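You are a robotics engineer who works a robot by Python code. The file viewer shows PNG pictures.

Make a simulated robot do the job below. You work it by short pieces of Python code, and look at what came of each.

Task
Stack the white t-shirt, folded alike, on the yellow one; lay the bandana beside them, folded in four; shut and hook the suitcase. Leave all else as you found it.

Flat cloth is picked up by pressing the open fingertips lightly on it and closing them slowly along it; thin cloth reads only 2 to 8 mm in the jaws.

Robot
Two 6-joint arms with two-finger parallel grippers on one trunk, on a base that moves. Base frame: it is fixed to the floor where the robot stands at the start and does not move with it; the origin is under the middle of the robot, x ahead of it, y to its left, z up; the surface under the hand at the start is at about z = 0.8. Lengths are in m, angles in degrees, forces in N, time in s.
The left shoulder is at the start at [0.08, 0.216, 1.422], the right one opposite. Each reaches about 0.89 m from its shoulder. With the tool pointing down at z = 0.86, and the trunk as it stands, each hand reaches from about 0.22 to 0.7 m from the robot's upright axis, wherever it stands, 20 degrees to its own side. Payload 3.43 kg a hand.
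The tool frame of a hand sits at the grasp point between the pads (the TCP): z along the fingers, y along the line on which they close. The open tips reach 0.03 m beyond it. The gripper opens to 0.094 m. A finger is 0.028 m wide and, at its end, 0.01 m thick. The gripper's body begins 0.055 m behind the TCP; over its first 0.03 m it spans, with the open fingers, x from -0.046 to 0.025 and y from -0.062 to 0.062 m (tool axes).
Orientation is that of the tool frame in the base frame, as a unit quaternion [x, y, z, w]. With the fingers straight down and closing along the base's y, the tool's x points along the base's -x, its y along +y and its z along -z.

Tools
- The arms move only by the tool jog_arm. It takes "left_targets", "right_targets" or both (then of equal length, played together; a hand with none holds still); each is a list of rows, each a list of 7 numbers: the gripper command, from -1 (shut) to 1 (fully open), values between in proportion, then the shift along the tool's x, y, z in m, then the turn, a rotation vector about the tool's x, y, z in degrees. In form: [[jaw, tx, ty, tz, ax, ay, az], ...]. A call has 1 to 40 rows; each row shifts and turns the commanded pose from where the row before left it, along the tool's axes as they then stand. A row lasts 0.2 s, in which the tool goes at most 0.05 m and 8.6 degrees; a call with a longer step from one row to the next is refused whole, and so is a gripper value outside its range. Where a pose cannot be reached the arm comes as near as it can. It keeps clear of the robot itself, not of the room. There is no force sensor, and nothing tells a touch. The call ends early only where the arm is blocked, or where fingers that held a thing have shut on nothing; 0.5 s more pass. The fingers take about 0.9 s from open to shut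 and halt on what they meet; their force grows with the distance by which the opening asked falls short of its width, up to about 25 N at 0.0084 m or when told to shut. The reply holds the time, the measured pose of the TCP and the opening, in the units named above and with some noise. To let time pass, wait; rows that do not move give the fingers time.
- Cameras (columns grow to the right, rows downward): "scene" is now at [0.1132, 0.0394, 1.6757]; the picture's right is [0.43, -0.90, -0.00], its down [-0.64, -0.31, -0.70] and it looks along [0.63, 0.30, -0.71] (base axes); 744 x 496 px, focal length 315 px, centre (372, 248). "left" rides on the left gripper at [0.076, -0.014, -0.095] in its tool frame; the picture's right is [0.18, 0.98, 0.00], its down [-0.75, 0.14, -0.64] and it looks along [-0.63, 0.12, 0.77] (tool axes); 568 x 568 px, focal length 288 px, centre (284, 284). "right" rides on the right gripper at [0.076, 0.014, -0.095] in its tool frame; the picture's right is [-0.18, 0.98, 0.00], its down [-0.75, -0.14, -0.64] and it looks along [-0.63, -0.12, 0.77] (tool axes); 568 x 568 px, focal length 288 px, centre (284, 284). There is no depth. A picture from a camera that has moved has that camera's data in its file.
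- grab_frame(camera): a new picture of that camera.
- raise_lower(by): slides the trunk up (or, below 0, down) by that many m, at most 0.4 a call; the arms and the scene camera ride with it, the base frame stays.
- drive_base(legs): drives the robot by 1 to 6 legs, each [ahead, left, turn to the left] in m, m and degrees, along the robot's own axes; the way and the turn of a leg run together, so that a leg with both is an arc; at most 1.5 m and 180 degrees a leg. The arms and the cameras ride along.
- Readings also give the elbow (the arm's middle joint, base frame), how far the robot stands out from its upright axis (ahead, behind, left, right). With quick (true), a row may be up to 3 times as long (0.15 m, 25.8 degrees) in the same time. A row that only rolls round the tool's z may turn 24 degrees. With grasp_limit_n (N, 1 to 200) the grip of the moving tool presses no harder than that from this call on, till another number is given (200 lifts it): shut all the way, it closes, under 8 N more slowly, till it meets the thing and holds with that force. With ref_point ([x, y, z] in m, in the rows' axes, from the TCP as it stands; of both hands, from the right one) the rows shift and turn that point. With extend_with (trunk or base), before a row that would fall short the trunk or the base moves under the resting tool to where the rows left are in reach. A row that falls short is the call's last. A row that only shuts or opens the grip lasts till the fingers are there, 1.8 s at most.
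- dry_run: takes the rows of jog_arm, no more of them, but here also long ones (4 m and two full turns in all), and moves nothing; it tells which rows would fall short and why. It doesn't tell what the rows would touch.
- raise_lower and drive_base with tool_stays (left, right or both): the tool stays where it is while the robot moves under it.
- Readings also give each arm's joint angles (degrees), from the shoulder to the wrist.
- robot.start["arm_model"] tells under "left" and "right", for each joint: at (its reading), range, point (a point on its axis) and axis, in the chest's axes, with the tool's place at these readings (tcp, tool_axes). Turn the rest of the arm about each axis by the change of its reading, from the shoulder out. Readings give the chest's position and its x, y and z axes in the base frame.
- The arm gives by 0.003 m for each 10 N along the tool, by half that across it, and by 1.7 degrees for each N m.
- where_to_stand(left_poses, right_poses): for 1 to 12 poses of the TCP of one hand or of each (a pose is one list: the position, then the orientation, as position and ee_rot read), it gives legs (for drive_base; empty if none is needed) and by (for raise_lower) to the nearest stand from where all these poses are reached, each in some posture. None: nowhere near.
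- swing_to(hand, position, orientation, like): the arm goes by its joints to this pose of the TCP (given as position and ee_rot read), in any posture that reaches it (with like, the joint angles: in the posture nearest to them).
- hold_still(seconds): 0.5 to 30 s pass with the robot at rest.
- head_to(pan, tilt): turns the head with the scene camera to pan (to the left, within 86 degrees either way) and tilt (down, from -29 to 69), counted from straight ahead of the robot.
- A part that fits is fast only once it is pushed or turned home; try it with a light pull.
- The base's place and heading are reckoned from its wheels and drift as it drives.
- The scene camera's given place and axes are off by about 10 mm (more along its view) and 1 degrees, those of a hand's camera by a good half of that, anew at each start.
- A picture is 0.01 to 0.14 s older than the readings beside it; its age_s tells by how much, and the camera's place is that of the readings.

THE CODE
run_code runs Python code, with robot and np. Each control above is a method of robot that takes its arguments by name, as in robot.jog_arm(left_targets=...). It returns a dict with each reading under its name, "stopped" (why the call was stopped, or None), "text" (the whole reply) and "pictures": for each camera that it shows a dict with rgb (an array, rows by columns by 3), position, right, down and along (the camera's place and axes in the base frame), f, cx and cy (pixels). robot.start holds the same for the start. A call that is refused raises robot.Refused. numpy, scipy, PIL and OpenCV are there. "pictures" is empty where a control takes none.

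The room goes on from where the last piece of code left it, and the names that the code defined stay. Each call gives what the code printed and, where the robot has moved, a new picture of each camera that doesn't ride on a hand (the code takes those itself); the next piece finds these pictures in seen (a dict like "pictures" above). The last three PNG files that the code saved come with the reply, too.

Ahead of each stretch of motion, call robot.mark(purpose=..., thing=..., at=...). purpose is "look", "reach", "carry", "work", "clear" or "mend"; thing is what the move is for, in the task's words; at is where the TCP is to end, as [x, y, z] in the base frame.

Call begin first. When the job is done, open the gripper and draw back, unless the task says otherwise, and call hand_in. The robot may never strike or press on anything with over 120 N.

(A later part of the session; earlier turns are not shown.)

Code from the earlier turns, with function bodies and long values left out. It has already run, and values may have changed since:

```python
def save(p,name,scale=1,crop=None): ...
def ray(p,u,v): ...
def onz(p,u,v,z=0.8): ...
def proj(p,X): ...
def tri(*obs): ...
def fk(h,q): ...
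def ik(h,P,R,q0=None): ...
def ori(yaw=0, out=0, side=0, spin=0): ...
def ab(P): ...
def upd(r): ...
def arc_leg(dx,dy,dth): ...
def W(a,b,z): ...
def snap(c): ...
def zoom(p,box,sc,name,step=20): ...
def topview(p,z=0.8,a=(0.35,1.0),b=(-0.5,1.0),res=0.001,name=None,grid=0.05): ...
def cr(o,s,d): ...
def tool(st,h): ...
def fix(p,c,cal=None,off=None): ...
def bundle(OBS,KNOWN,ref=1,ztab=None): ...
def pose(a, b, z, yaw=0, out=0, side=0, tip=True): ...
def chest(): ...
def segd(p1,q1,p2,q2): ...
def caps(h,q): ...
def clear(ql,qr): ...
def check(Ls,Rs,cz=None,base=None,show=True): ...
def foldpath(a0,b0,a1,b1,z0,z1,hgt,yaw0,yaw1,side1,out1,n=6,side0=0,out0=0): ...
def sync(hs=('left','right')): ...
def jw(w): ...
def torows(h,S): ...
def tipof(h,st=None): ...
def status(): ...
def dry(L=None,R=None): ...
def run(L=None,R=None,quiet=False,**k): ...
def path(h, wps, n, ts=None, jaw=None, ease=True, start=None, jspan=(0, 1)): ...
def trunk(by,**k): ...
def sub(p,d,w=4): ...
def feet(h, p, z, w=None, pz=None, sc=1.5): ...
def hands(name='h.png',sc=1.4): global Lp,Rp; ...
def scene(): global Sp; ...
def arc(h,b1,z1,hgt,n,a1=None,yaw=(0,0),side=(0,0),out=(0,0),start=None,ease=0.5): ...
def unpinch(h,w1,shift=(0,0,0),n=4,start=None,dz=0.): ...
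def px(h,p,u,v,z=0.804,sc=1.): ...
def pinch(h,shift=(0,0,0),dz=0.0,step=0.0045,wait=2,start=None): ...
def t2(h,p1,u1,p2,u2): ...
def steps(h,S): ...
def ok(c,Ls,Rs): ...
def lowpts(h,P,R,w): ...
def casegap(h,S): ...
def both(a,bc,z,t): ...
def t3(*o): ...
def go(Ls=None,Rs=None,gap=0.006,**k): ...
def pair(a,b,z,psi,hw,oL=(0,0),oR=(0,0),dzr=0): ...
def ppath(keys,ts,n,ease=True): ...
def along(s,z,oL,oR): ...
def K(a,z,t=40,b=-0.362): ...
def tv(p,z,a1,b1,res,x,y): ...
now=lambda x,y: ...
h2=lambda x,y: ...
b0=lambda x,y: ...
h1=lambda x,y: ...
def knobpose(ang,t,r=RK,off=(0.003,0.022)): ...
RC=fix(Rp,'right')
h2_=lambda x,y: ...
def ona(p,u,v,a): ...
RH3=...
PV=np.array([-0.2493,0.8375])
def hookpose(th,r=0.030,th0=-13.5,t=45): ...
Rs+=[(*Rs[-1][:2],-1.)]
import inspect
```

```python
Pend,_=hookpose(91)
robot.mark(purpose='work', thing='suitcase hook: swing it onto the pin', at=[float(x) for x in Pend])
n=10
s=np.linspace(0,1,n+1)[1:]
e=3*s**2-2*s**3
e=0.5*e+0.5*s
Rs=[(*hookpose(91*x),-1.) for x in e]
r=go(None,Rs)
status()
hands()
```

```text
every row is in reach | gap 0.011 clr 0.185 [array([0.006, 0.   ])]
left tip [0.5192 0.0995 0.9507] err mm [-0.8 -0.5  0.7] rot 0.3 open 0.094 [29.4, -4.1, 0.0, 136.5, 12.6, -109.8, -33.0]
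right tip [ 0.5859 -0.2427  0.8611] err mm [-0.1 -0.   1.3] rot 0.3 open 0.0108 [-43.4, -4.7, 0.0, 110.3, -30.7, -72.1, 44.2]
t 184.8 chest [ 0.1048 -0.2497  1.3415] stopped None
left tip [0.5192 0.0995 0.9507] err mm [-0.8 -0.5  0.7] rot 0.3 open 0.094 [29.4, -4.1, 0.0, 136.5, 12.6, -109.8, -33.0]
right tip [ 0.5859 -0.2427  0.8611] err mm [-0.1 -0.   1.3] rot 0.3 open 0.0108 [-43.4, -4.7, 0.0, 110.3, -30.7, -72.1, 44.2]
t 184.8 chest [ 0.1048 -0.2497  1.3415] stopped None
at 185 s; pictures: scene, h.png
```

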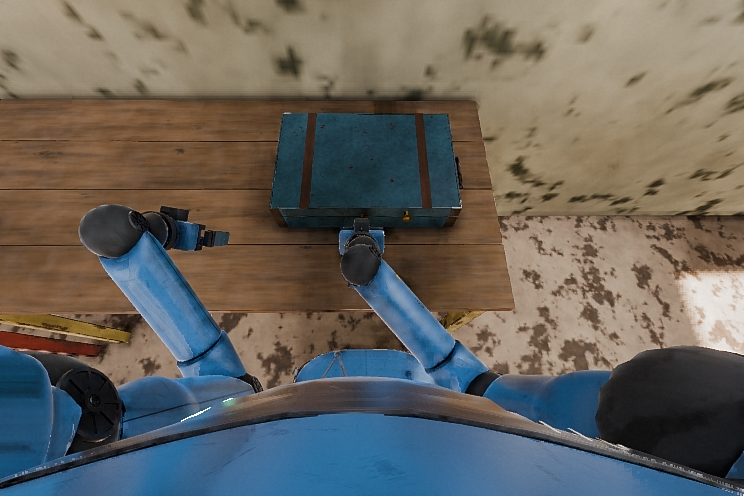

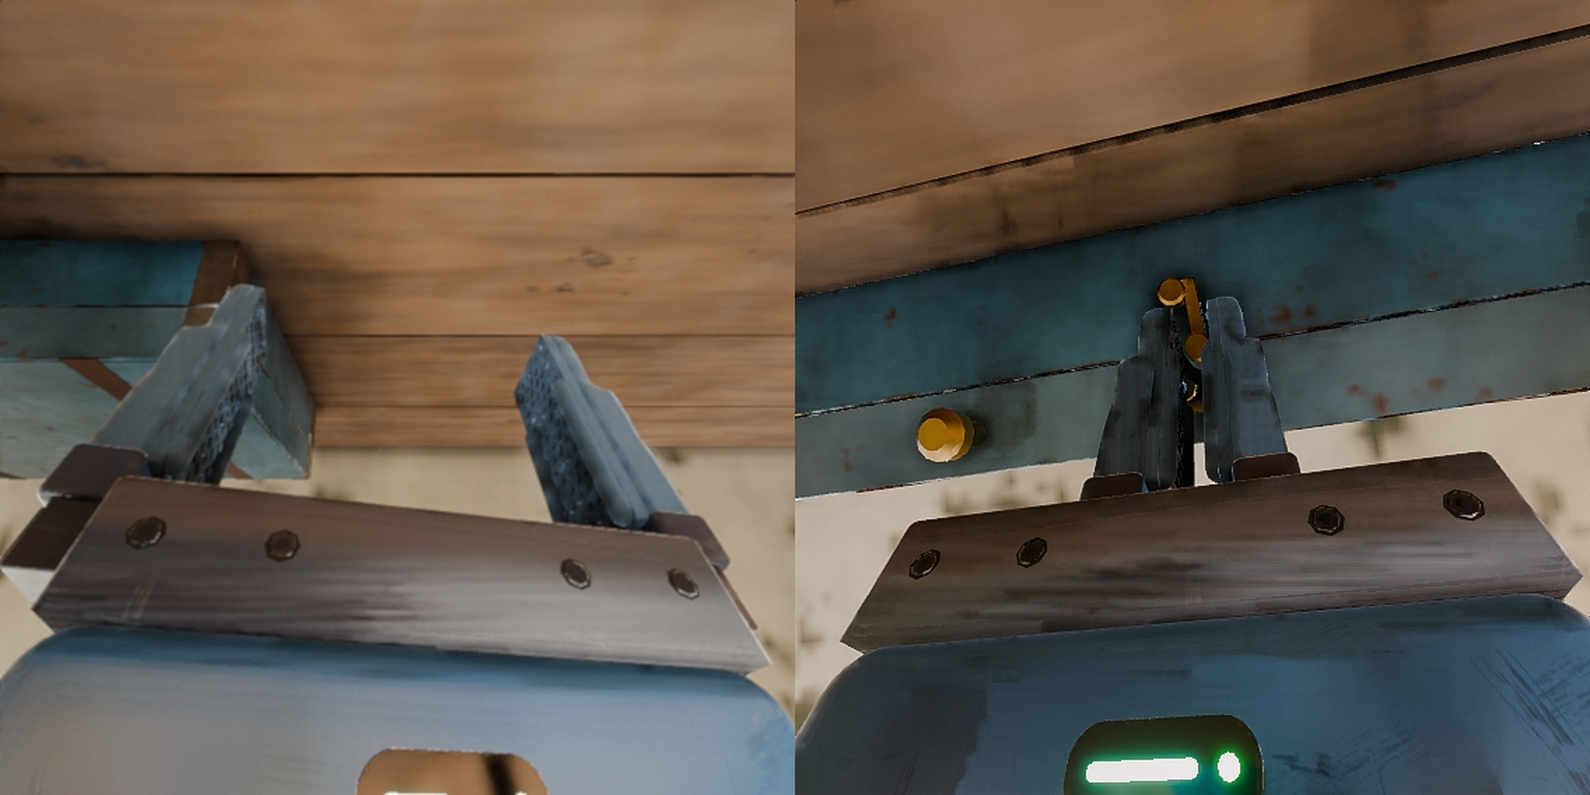

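```python
zoom(Rp,(240,180,340,320),8,'z.png')
print(Rp['position'], ab(Rp['position']))
for nm,q in dict(piv=(0.596,-0.2493,0.8375),pin=(0.596,-0.250,0.8786)).items():
    P=W(*q); d=P-np.array(Rp['position'])
    print(nm, Rp['cx']+Rp['f']*d@np.array(Rp['right'])/(d@np.array(Rp['along'])), Rp['cy']+Rp['f']*d@np.array(Rp['down'])/(d@np.array(Rp['along'])))
```

```text
[ 0.5    -0.0021  0.8957] [ 0.4445 -0.2289  0.8957]
piv 268.7787503919417 205.54942916349506
pin 277.5211953174858 279.7796298051973
at 185 s; pictures: z.png
```

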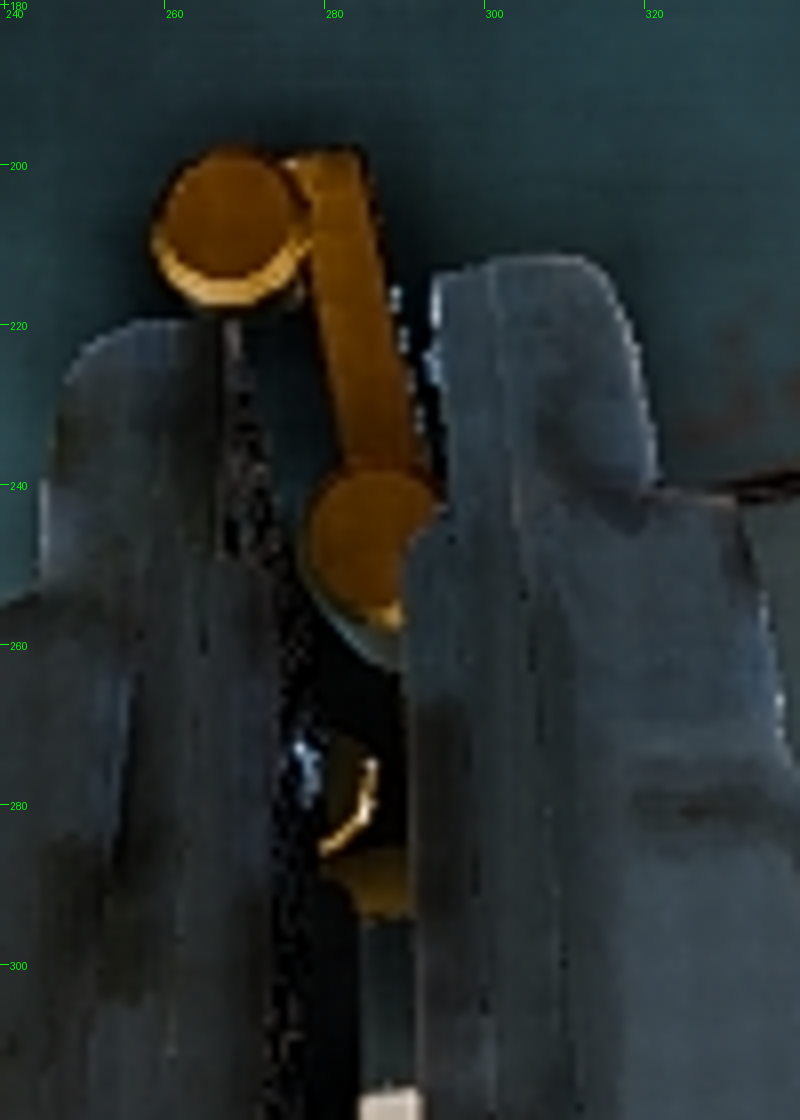

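```python
from PIL import Image
img=Rp['rgb'].astype(float)
g=img[...,0]-img[...,2]
for v in range(204,238,3):
    row=g[v,274:296]
    w=np.clip(row,0,None)
    # edges by half max
    idx=np.where(row>35)[0]
    print(v, idx.min()+274, idx.max()+274, np.round(ona(Rp,idx.max()+274.5,v,0.598),4))
print('piv',ona(Rp,267.6,206,0.594),'handle',ona(Rp,287,247,0.576))
im=Rp['rgb'].astype(float)
sub=np.clip((im[255:305,260:305]/255)**0.45*255*1.3,0,255).astype(np.uint8)
Image.fromarray(sub).resize((45*18,50*18),Image.BICUBIC).save('z2.png')
```

```text
204 274 285 [ 0.598  -0.2403  0.8376]
207 274 286 [ 0.598  -0.2399  0.8393]
210 274 286 [ 0.598  -0.2402  0.841 ]
213 274 287 [ 0.598  -0.2399  0.8428]
216 274 287 [ 0.598  -0.2401  0.8444]
219 279 288 [ 0.598  -0.2398  0.8462]
222 280 288 [ 0.598  -0.24    0.8479]
225 281 289 [ 0.598  -0.2397  0.8496]
228 281 290 [ 0.598  -0.2394  0.8513]
231 282 290 [ 0.598  -0.2396  0.853 ]
234 283 291 [ 0.598  -0.2393  0.8547]
237 283 291 [ 0.598  -0.2395  0.8564]
piv [ 0.594  -0.2497  0.8384] handle [ 0.576  -0.2407  0.8663]
at 185 s; pictures: z2.png
```

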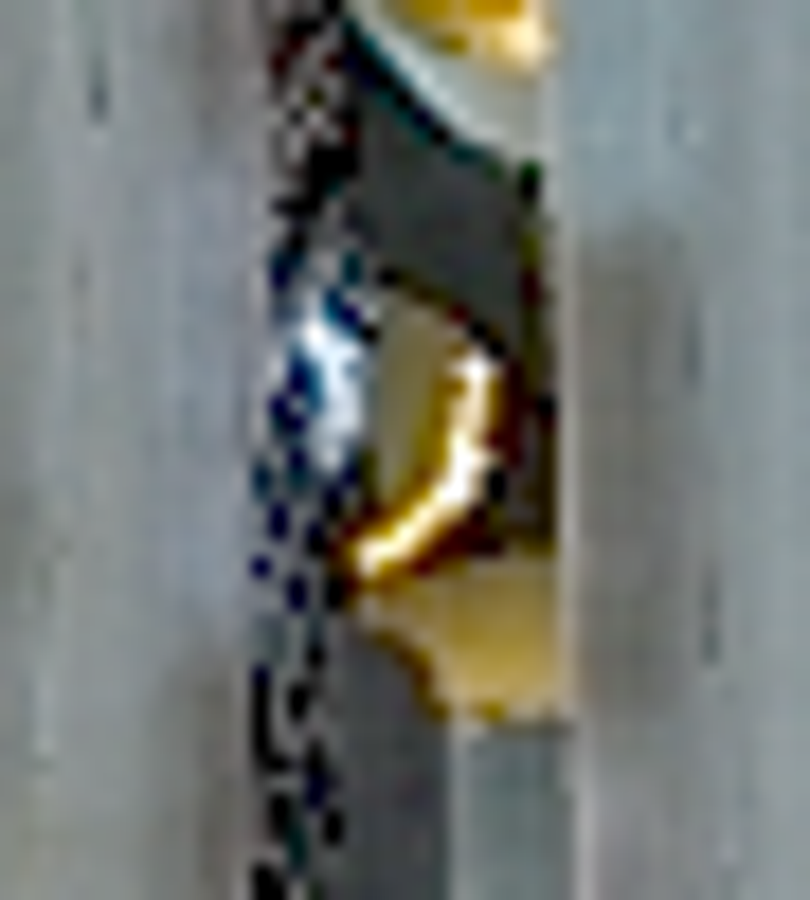

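```python
Pend,_=hookpose(96)
robot.mark(purpose='work', thing='suitcase hook: press it home on the pin', at=[float(x) for x in Pend])
Rs=[(*hookpose(x),-1.) for x in (93.5,96)]
r=go(None,Rs)
hands()
zoom(Rp,(240,180,340,320),8,'z.png')
img=Rp['rgb'].astype(float); g=img[...,0]-img[...,2]
for v in range(204,238,4):
    idx=np.where(g[v,274:300]>35)[0]
    print(v, idx.max()+274, np.round(ona(Rp,idx.max()+274.5,v,0.598),4))
```

```text
every row is in reach | gap 0.016 clr 0.206 [array([0.001, 0.   ])]
left tip [0.5192 0.0997 0.9507] err mm [-0.8 -0.4  0.7] rot 0.3 open 0.094 [29.4, -4.1, 0.0, 136.5, 12.6, -109.8, -33.0]
right tip [ 0.586  -0.2442  0.8612] err mm [-0.1  1.1  0.9] rot 0.2 open 0.0108 [-43.2, -4.9, 0.0, 110.5, -30.6, -72.0, 44.0]
t 185.4 chest [ 0.1048 -0.2495  1.3415] stopped None
204 288 [ 0.598  -0.2403  0.8382]
208 288 [ 0.598  -0.2406  0.8404]
212 289 [ 0.598  -0.2404  0.8427]
216 290 [ 0.598  -0.2402  0.845 ]
220 290 [ 0.598  -0.2405  0.8473]
224 291 [ 0.598  -0.2402  0.8496]
228 291 [ 0.598  -0.2405  0.8518]
232 292 [ 0.598  -0.2403  0.854 ]
236 293 [ 0.598  -0.2401  0.8563]
at 185 s; pictures: scene, h.png, z.png
```

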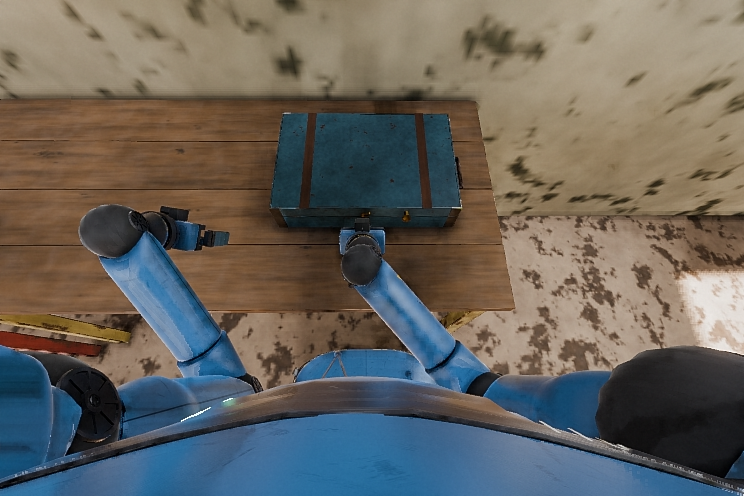

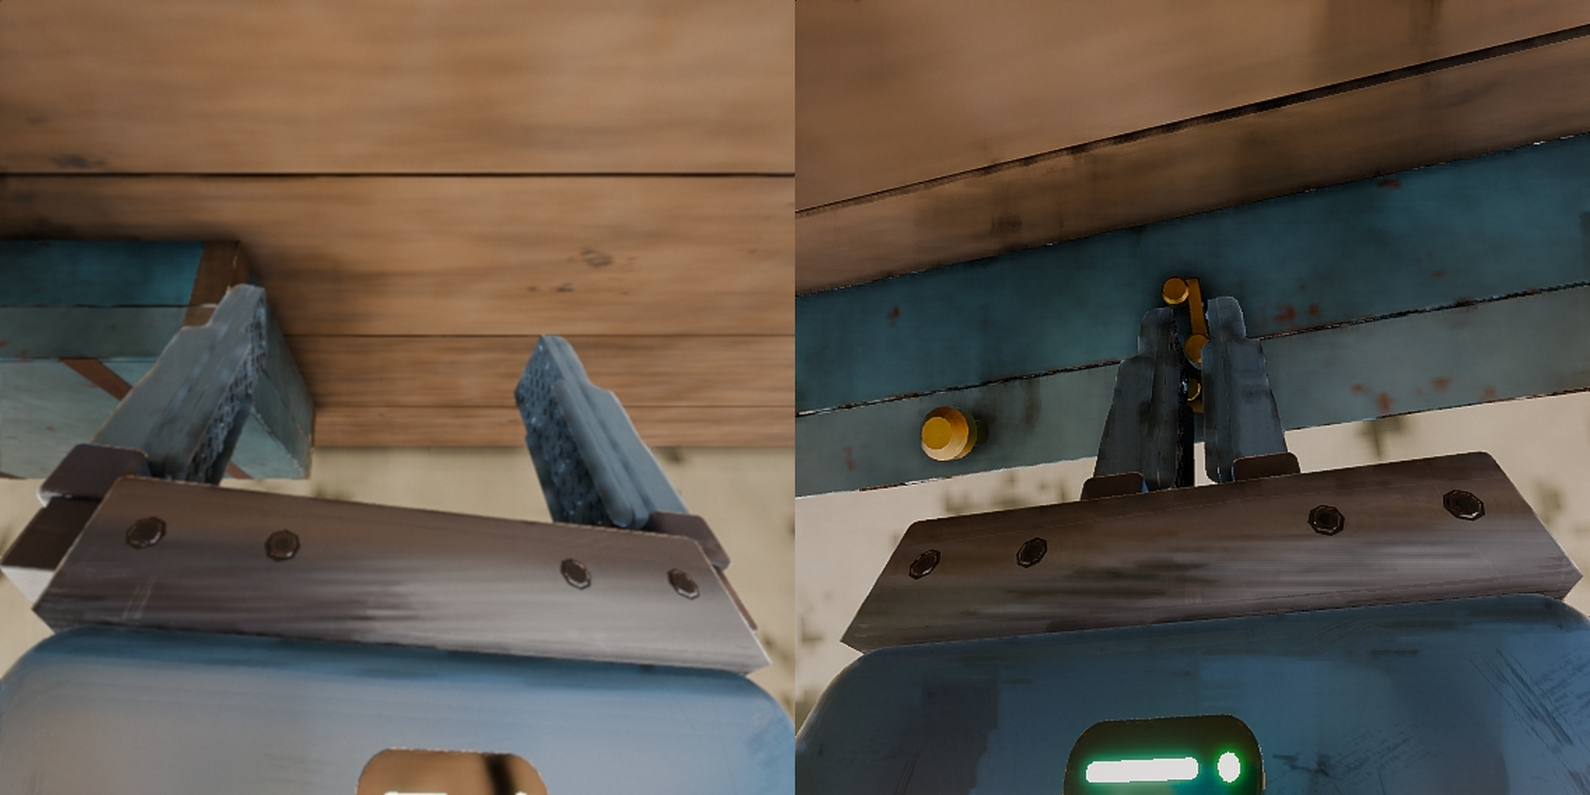

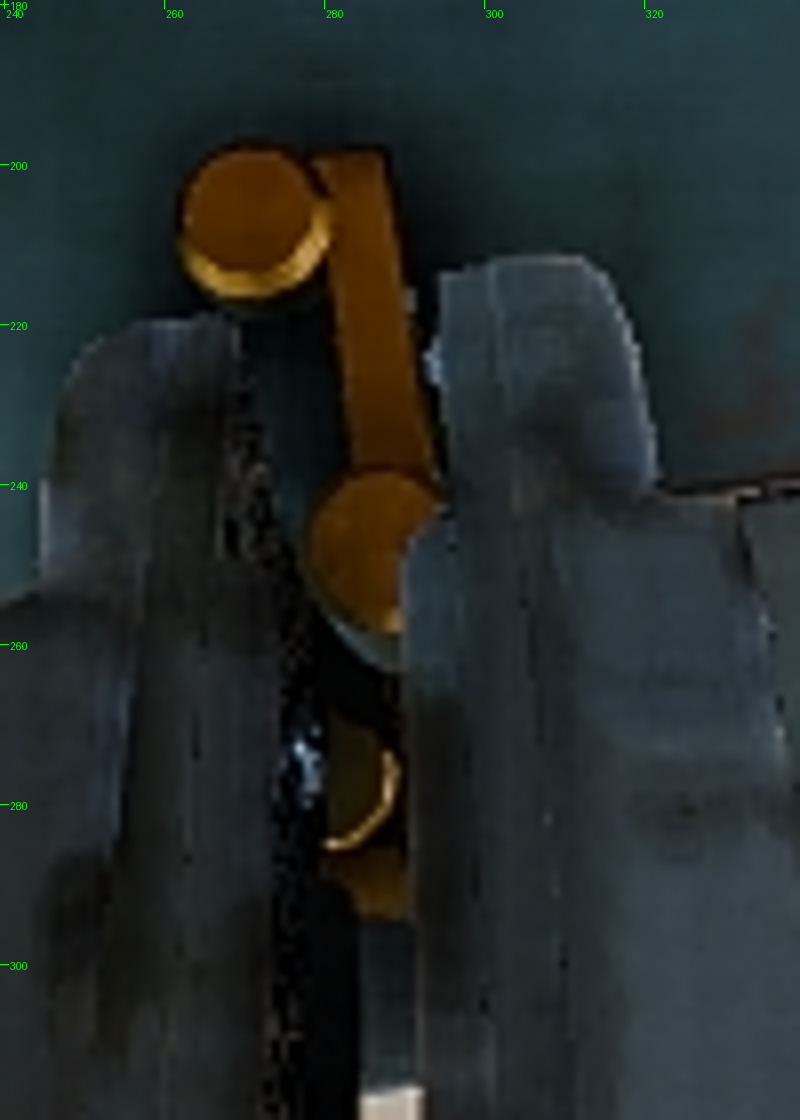

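```python
Pe,Re=pose(0.52,-0.27,0.93,0,45)
robot.mark(purpose='clear', thing='suitcase hook', at=[float(x) for x in Pe])
P0,R0=hookpose(94)
r=go(None,[(P0,R0,jw(0.03))])
w1=pose(0.562,-0.2445,0.885,0,45)
Rs=path('right',[w1,(Pe,Re)],6,ts=[0.4,1.0],jaw=1.0,jspan=(0.35,1.0))
for P,R,j in Rs: print(np.round(ab(P+0.03*np.array(R.as_matrix() if hasattr(R,'as_matrix') else R)[:,2]),4), round(j,2))
```

```text
every row is in reach | gap 0.016 clr 0.206 [array([0.001, 0.   ])]
left tip [0.5196 0.0992 0.9507] err mm [-0.4 -0.9  0.7] rot 0.3 open 0.094 [29.4, -4.1, 0.0, 136.5, 12.6, -109.8, -32.9]
right tip [ 0.5861 -0.2458  0.8597] err mm [ 0.1 -1.5 -0.4] rot 0.2 open 0.0297 [-43.1, -5.1, 0.0, 110.4, -30.6, -71.7, 44.0]
t 186.2 chest [ 0.1053 -0.2498  1.3415] stopped None
[ 0.5801 -0.2432  0.866 ] -0.36
[ 0.5694 -0.2433  0.877 ] -0.36
[ 0.5558 -0.2463  0.8919] -0.05
[ 0.5407 -0.254   0.9079] 0.3
[ 0.5277 -0.2635  0.9217] 0.65
[ 0.52 -0.27  0.93] 1.0
at 186 s; pictures: scene
```

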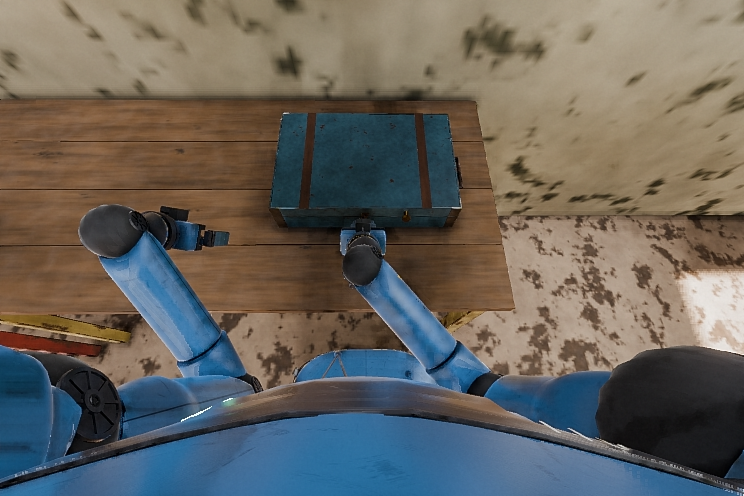

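```python
hands()
zoom(Rp,(230,180,340,320),7,'z0.png')
r=go(None,Rs)
hands()
P=W(0.596,-0.248,0.86); d=P-np.array(Rp['position'])
u=Rp['cx']+Rp['f']*d@np.array(Rp['right'])/(d@np.array(Rp['along'])); v=Rp['cy']+Rp['f']*d@np.array(Rp['down'])/(d@np.array(Rp['along']))
print(u,v)
zoom(Rp,(int(u)-45,int(v)-50,int(u)+45,int(v)+50),9,'z.png')
```

```text
every row is in reach | gap 0.024 clr 0.189 [array([0.023, 0.   ])]
left tip [0.5194 0.0995 0.9507] err mm [-0.6 -0.6  0.7] rot 0.3 open 0.094 [29.4, -4.1, 0.0, 136.5, 12.6, -109.8, -32.9]
right tip [ 0.5195 -0.2707  0.9302] err mm [-0.6 -0.9  0.1] rot 0.5 open 0.0937 [-49.0, -12.5, 0.0, 130.5, -32.2, -85.1, 42.1]
t 187.9 chest [ 0.1052 -0.2498  1.3415] stopped None
312.6824972412087 170.76605146891637
at 188 s; pictures: scene, z0.png, h.png, z.png
```

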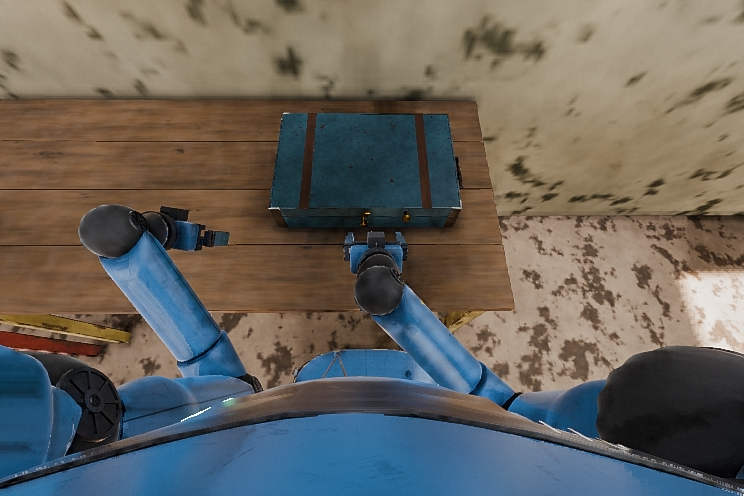

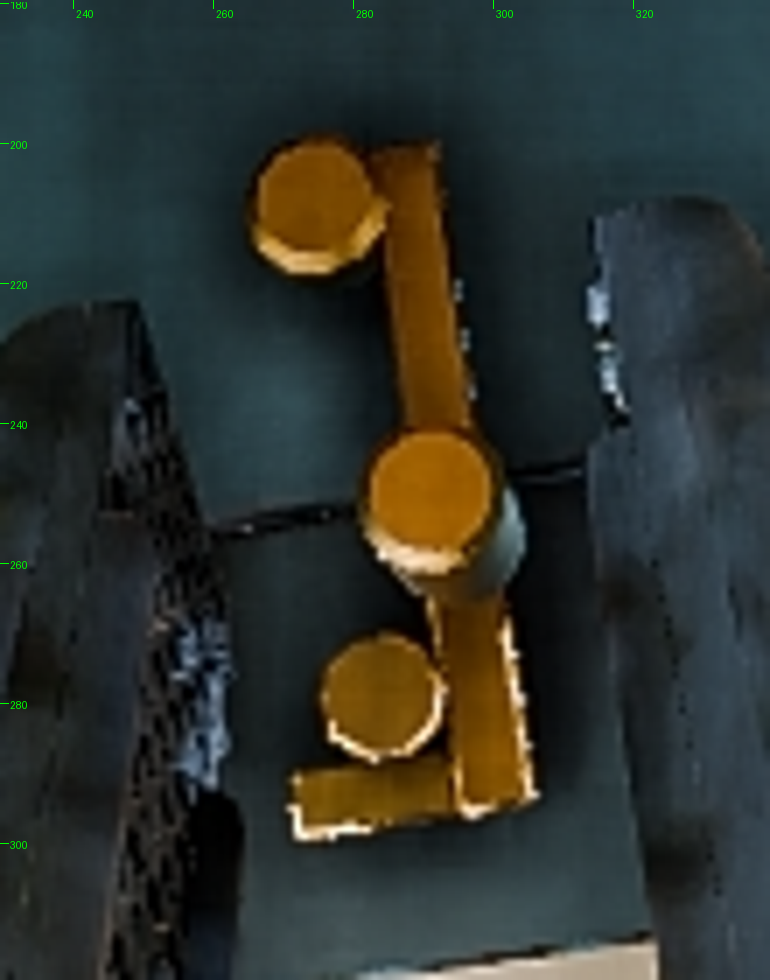

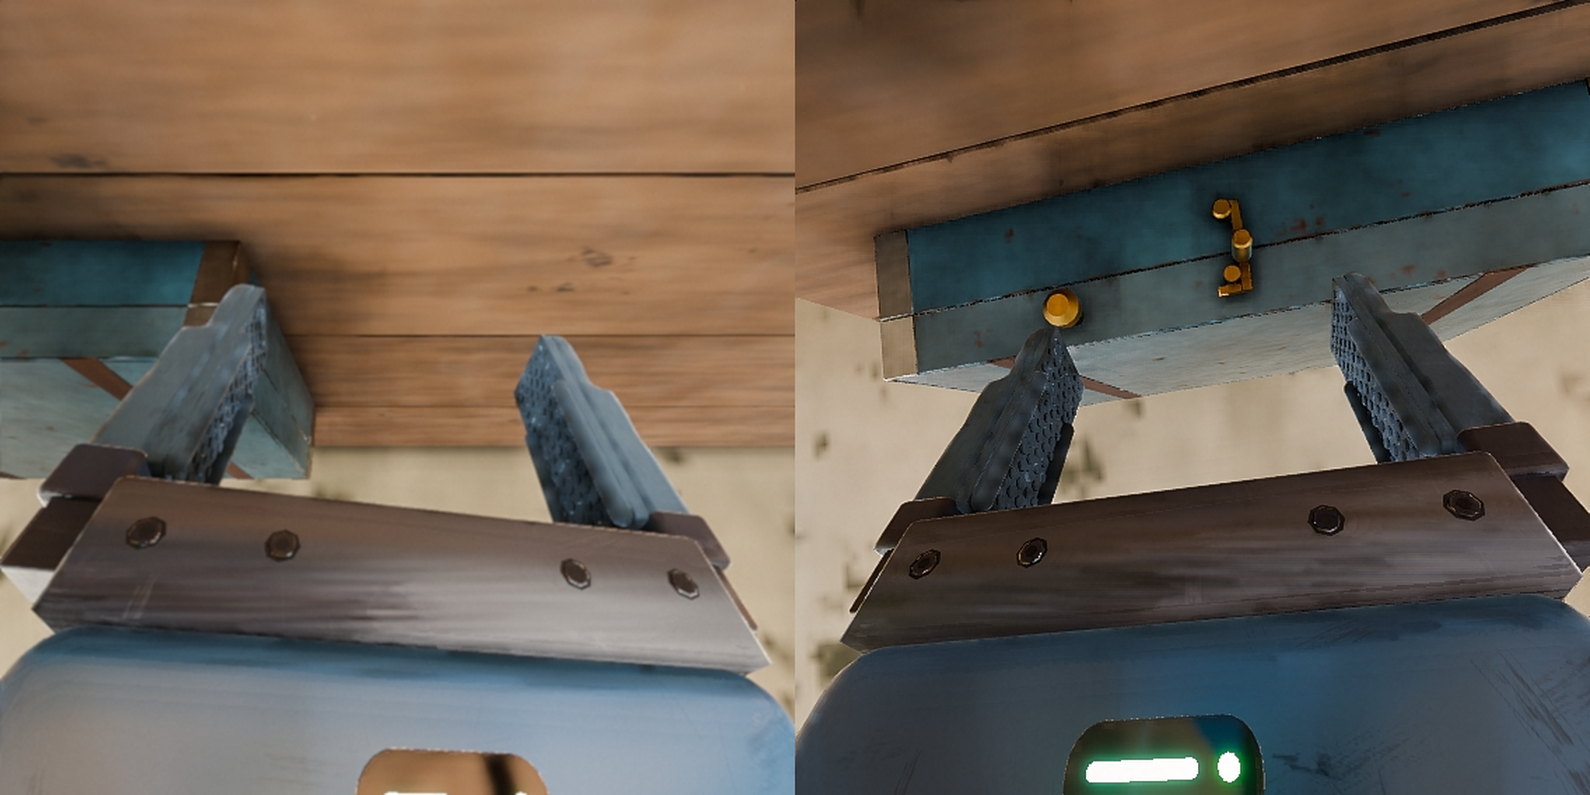

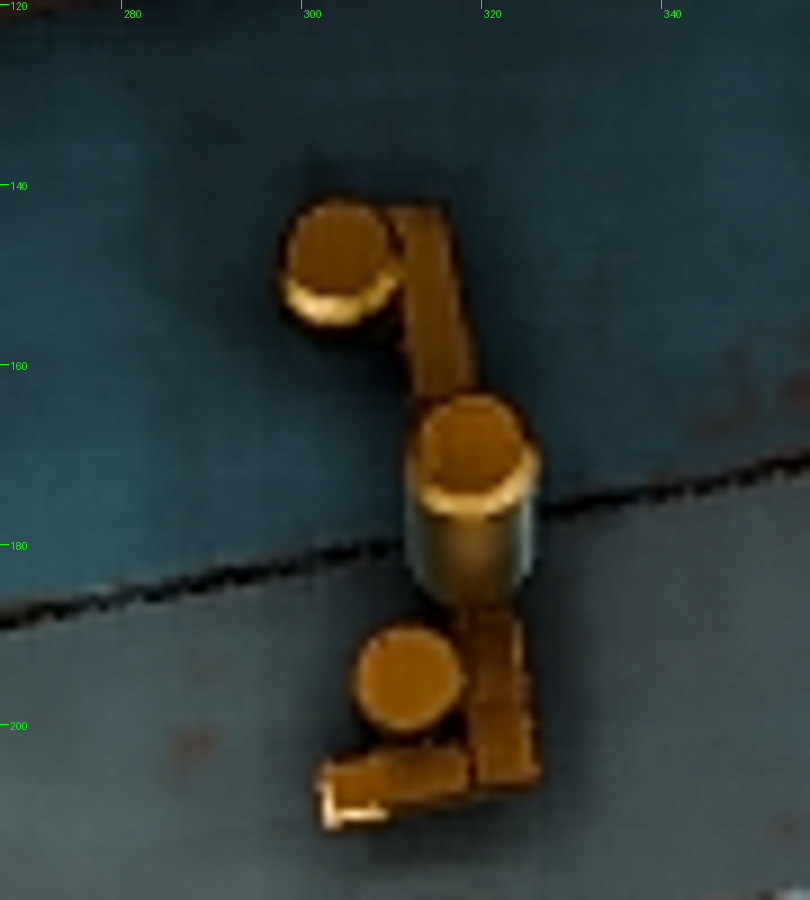

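```python
import time
time.sleep(2)
hands()
zoom(Rp,(int(u)-45,int(v)-50,int(u)+45,int(v)+50),7,'z.png')
scene()
zoom(Sp,(240,90,520,260),4,'s.png')
```

```text
at 188 s; pictures: h.png, z.png, s.png
```

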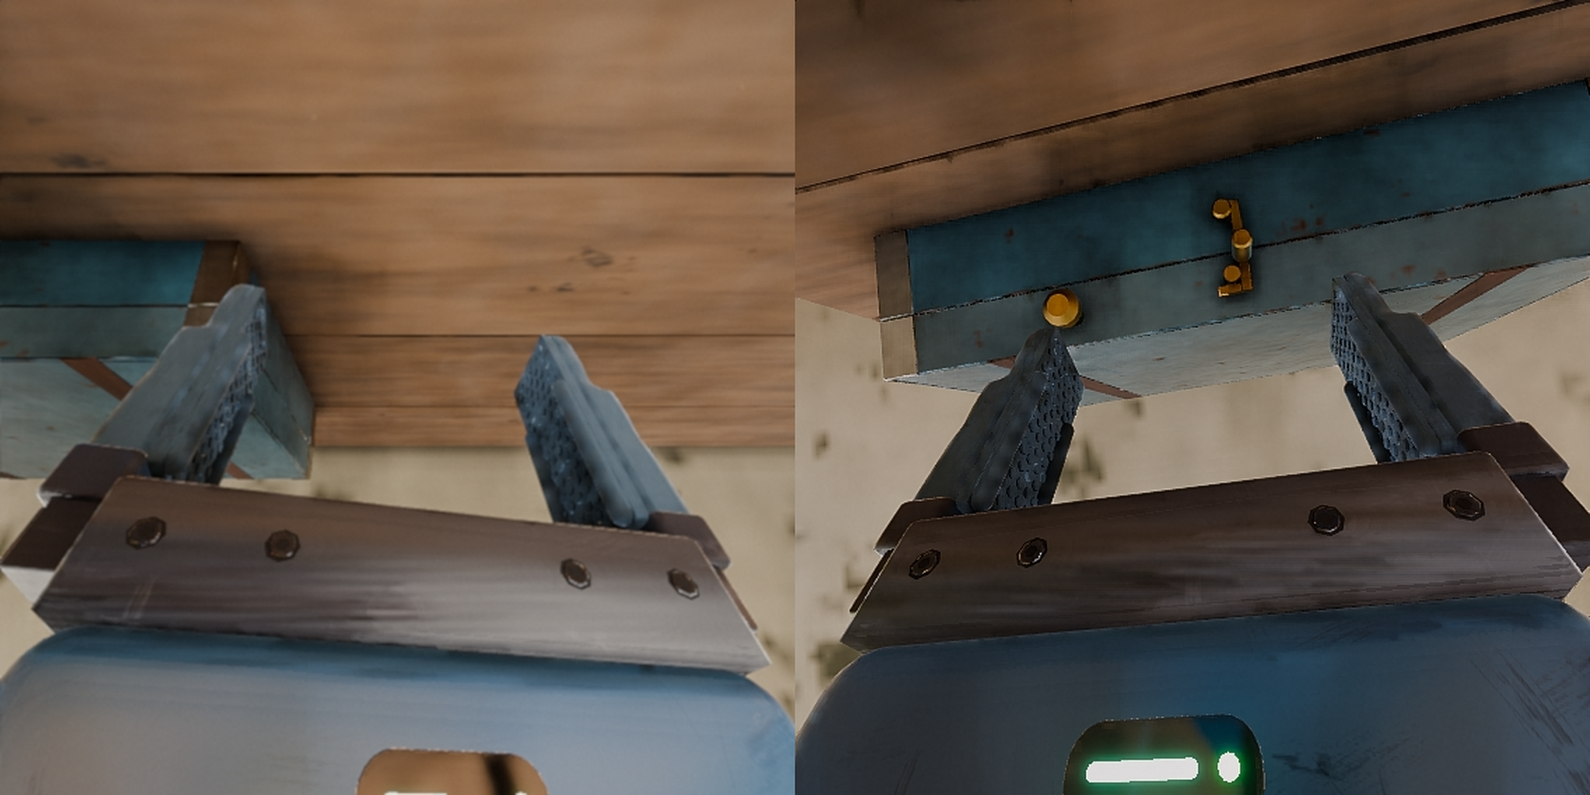

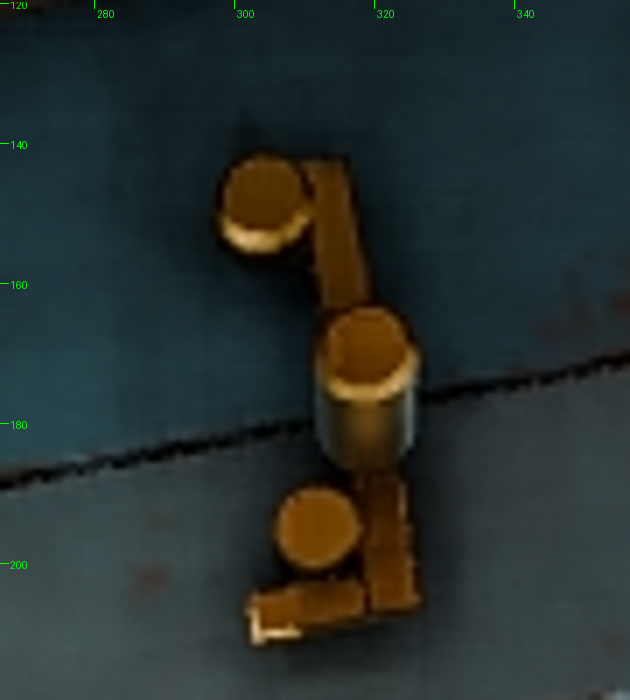

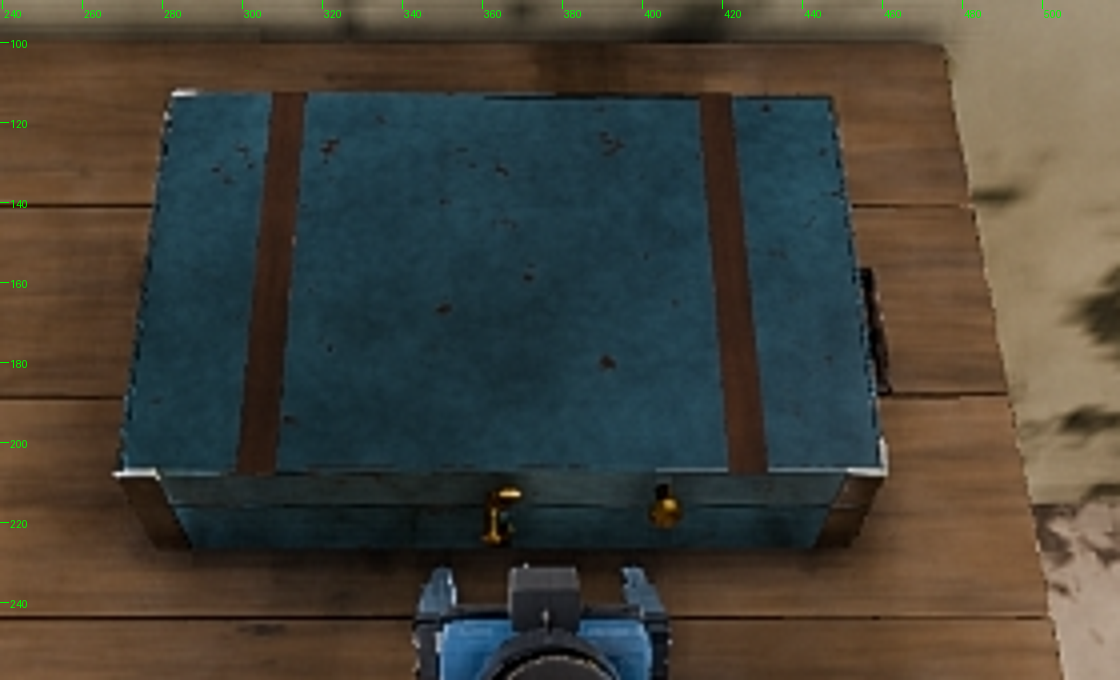

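Request:
hand_in()

```text
Handed in.
```

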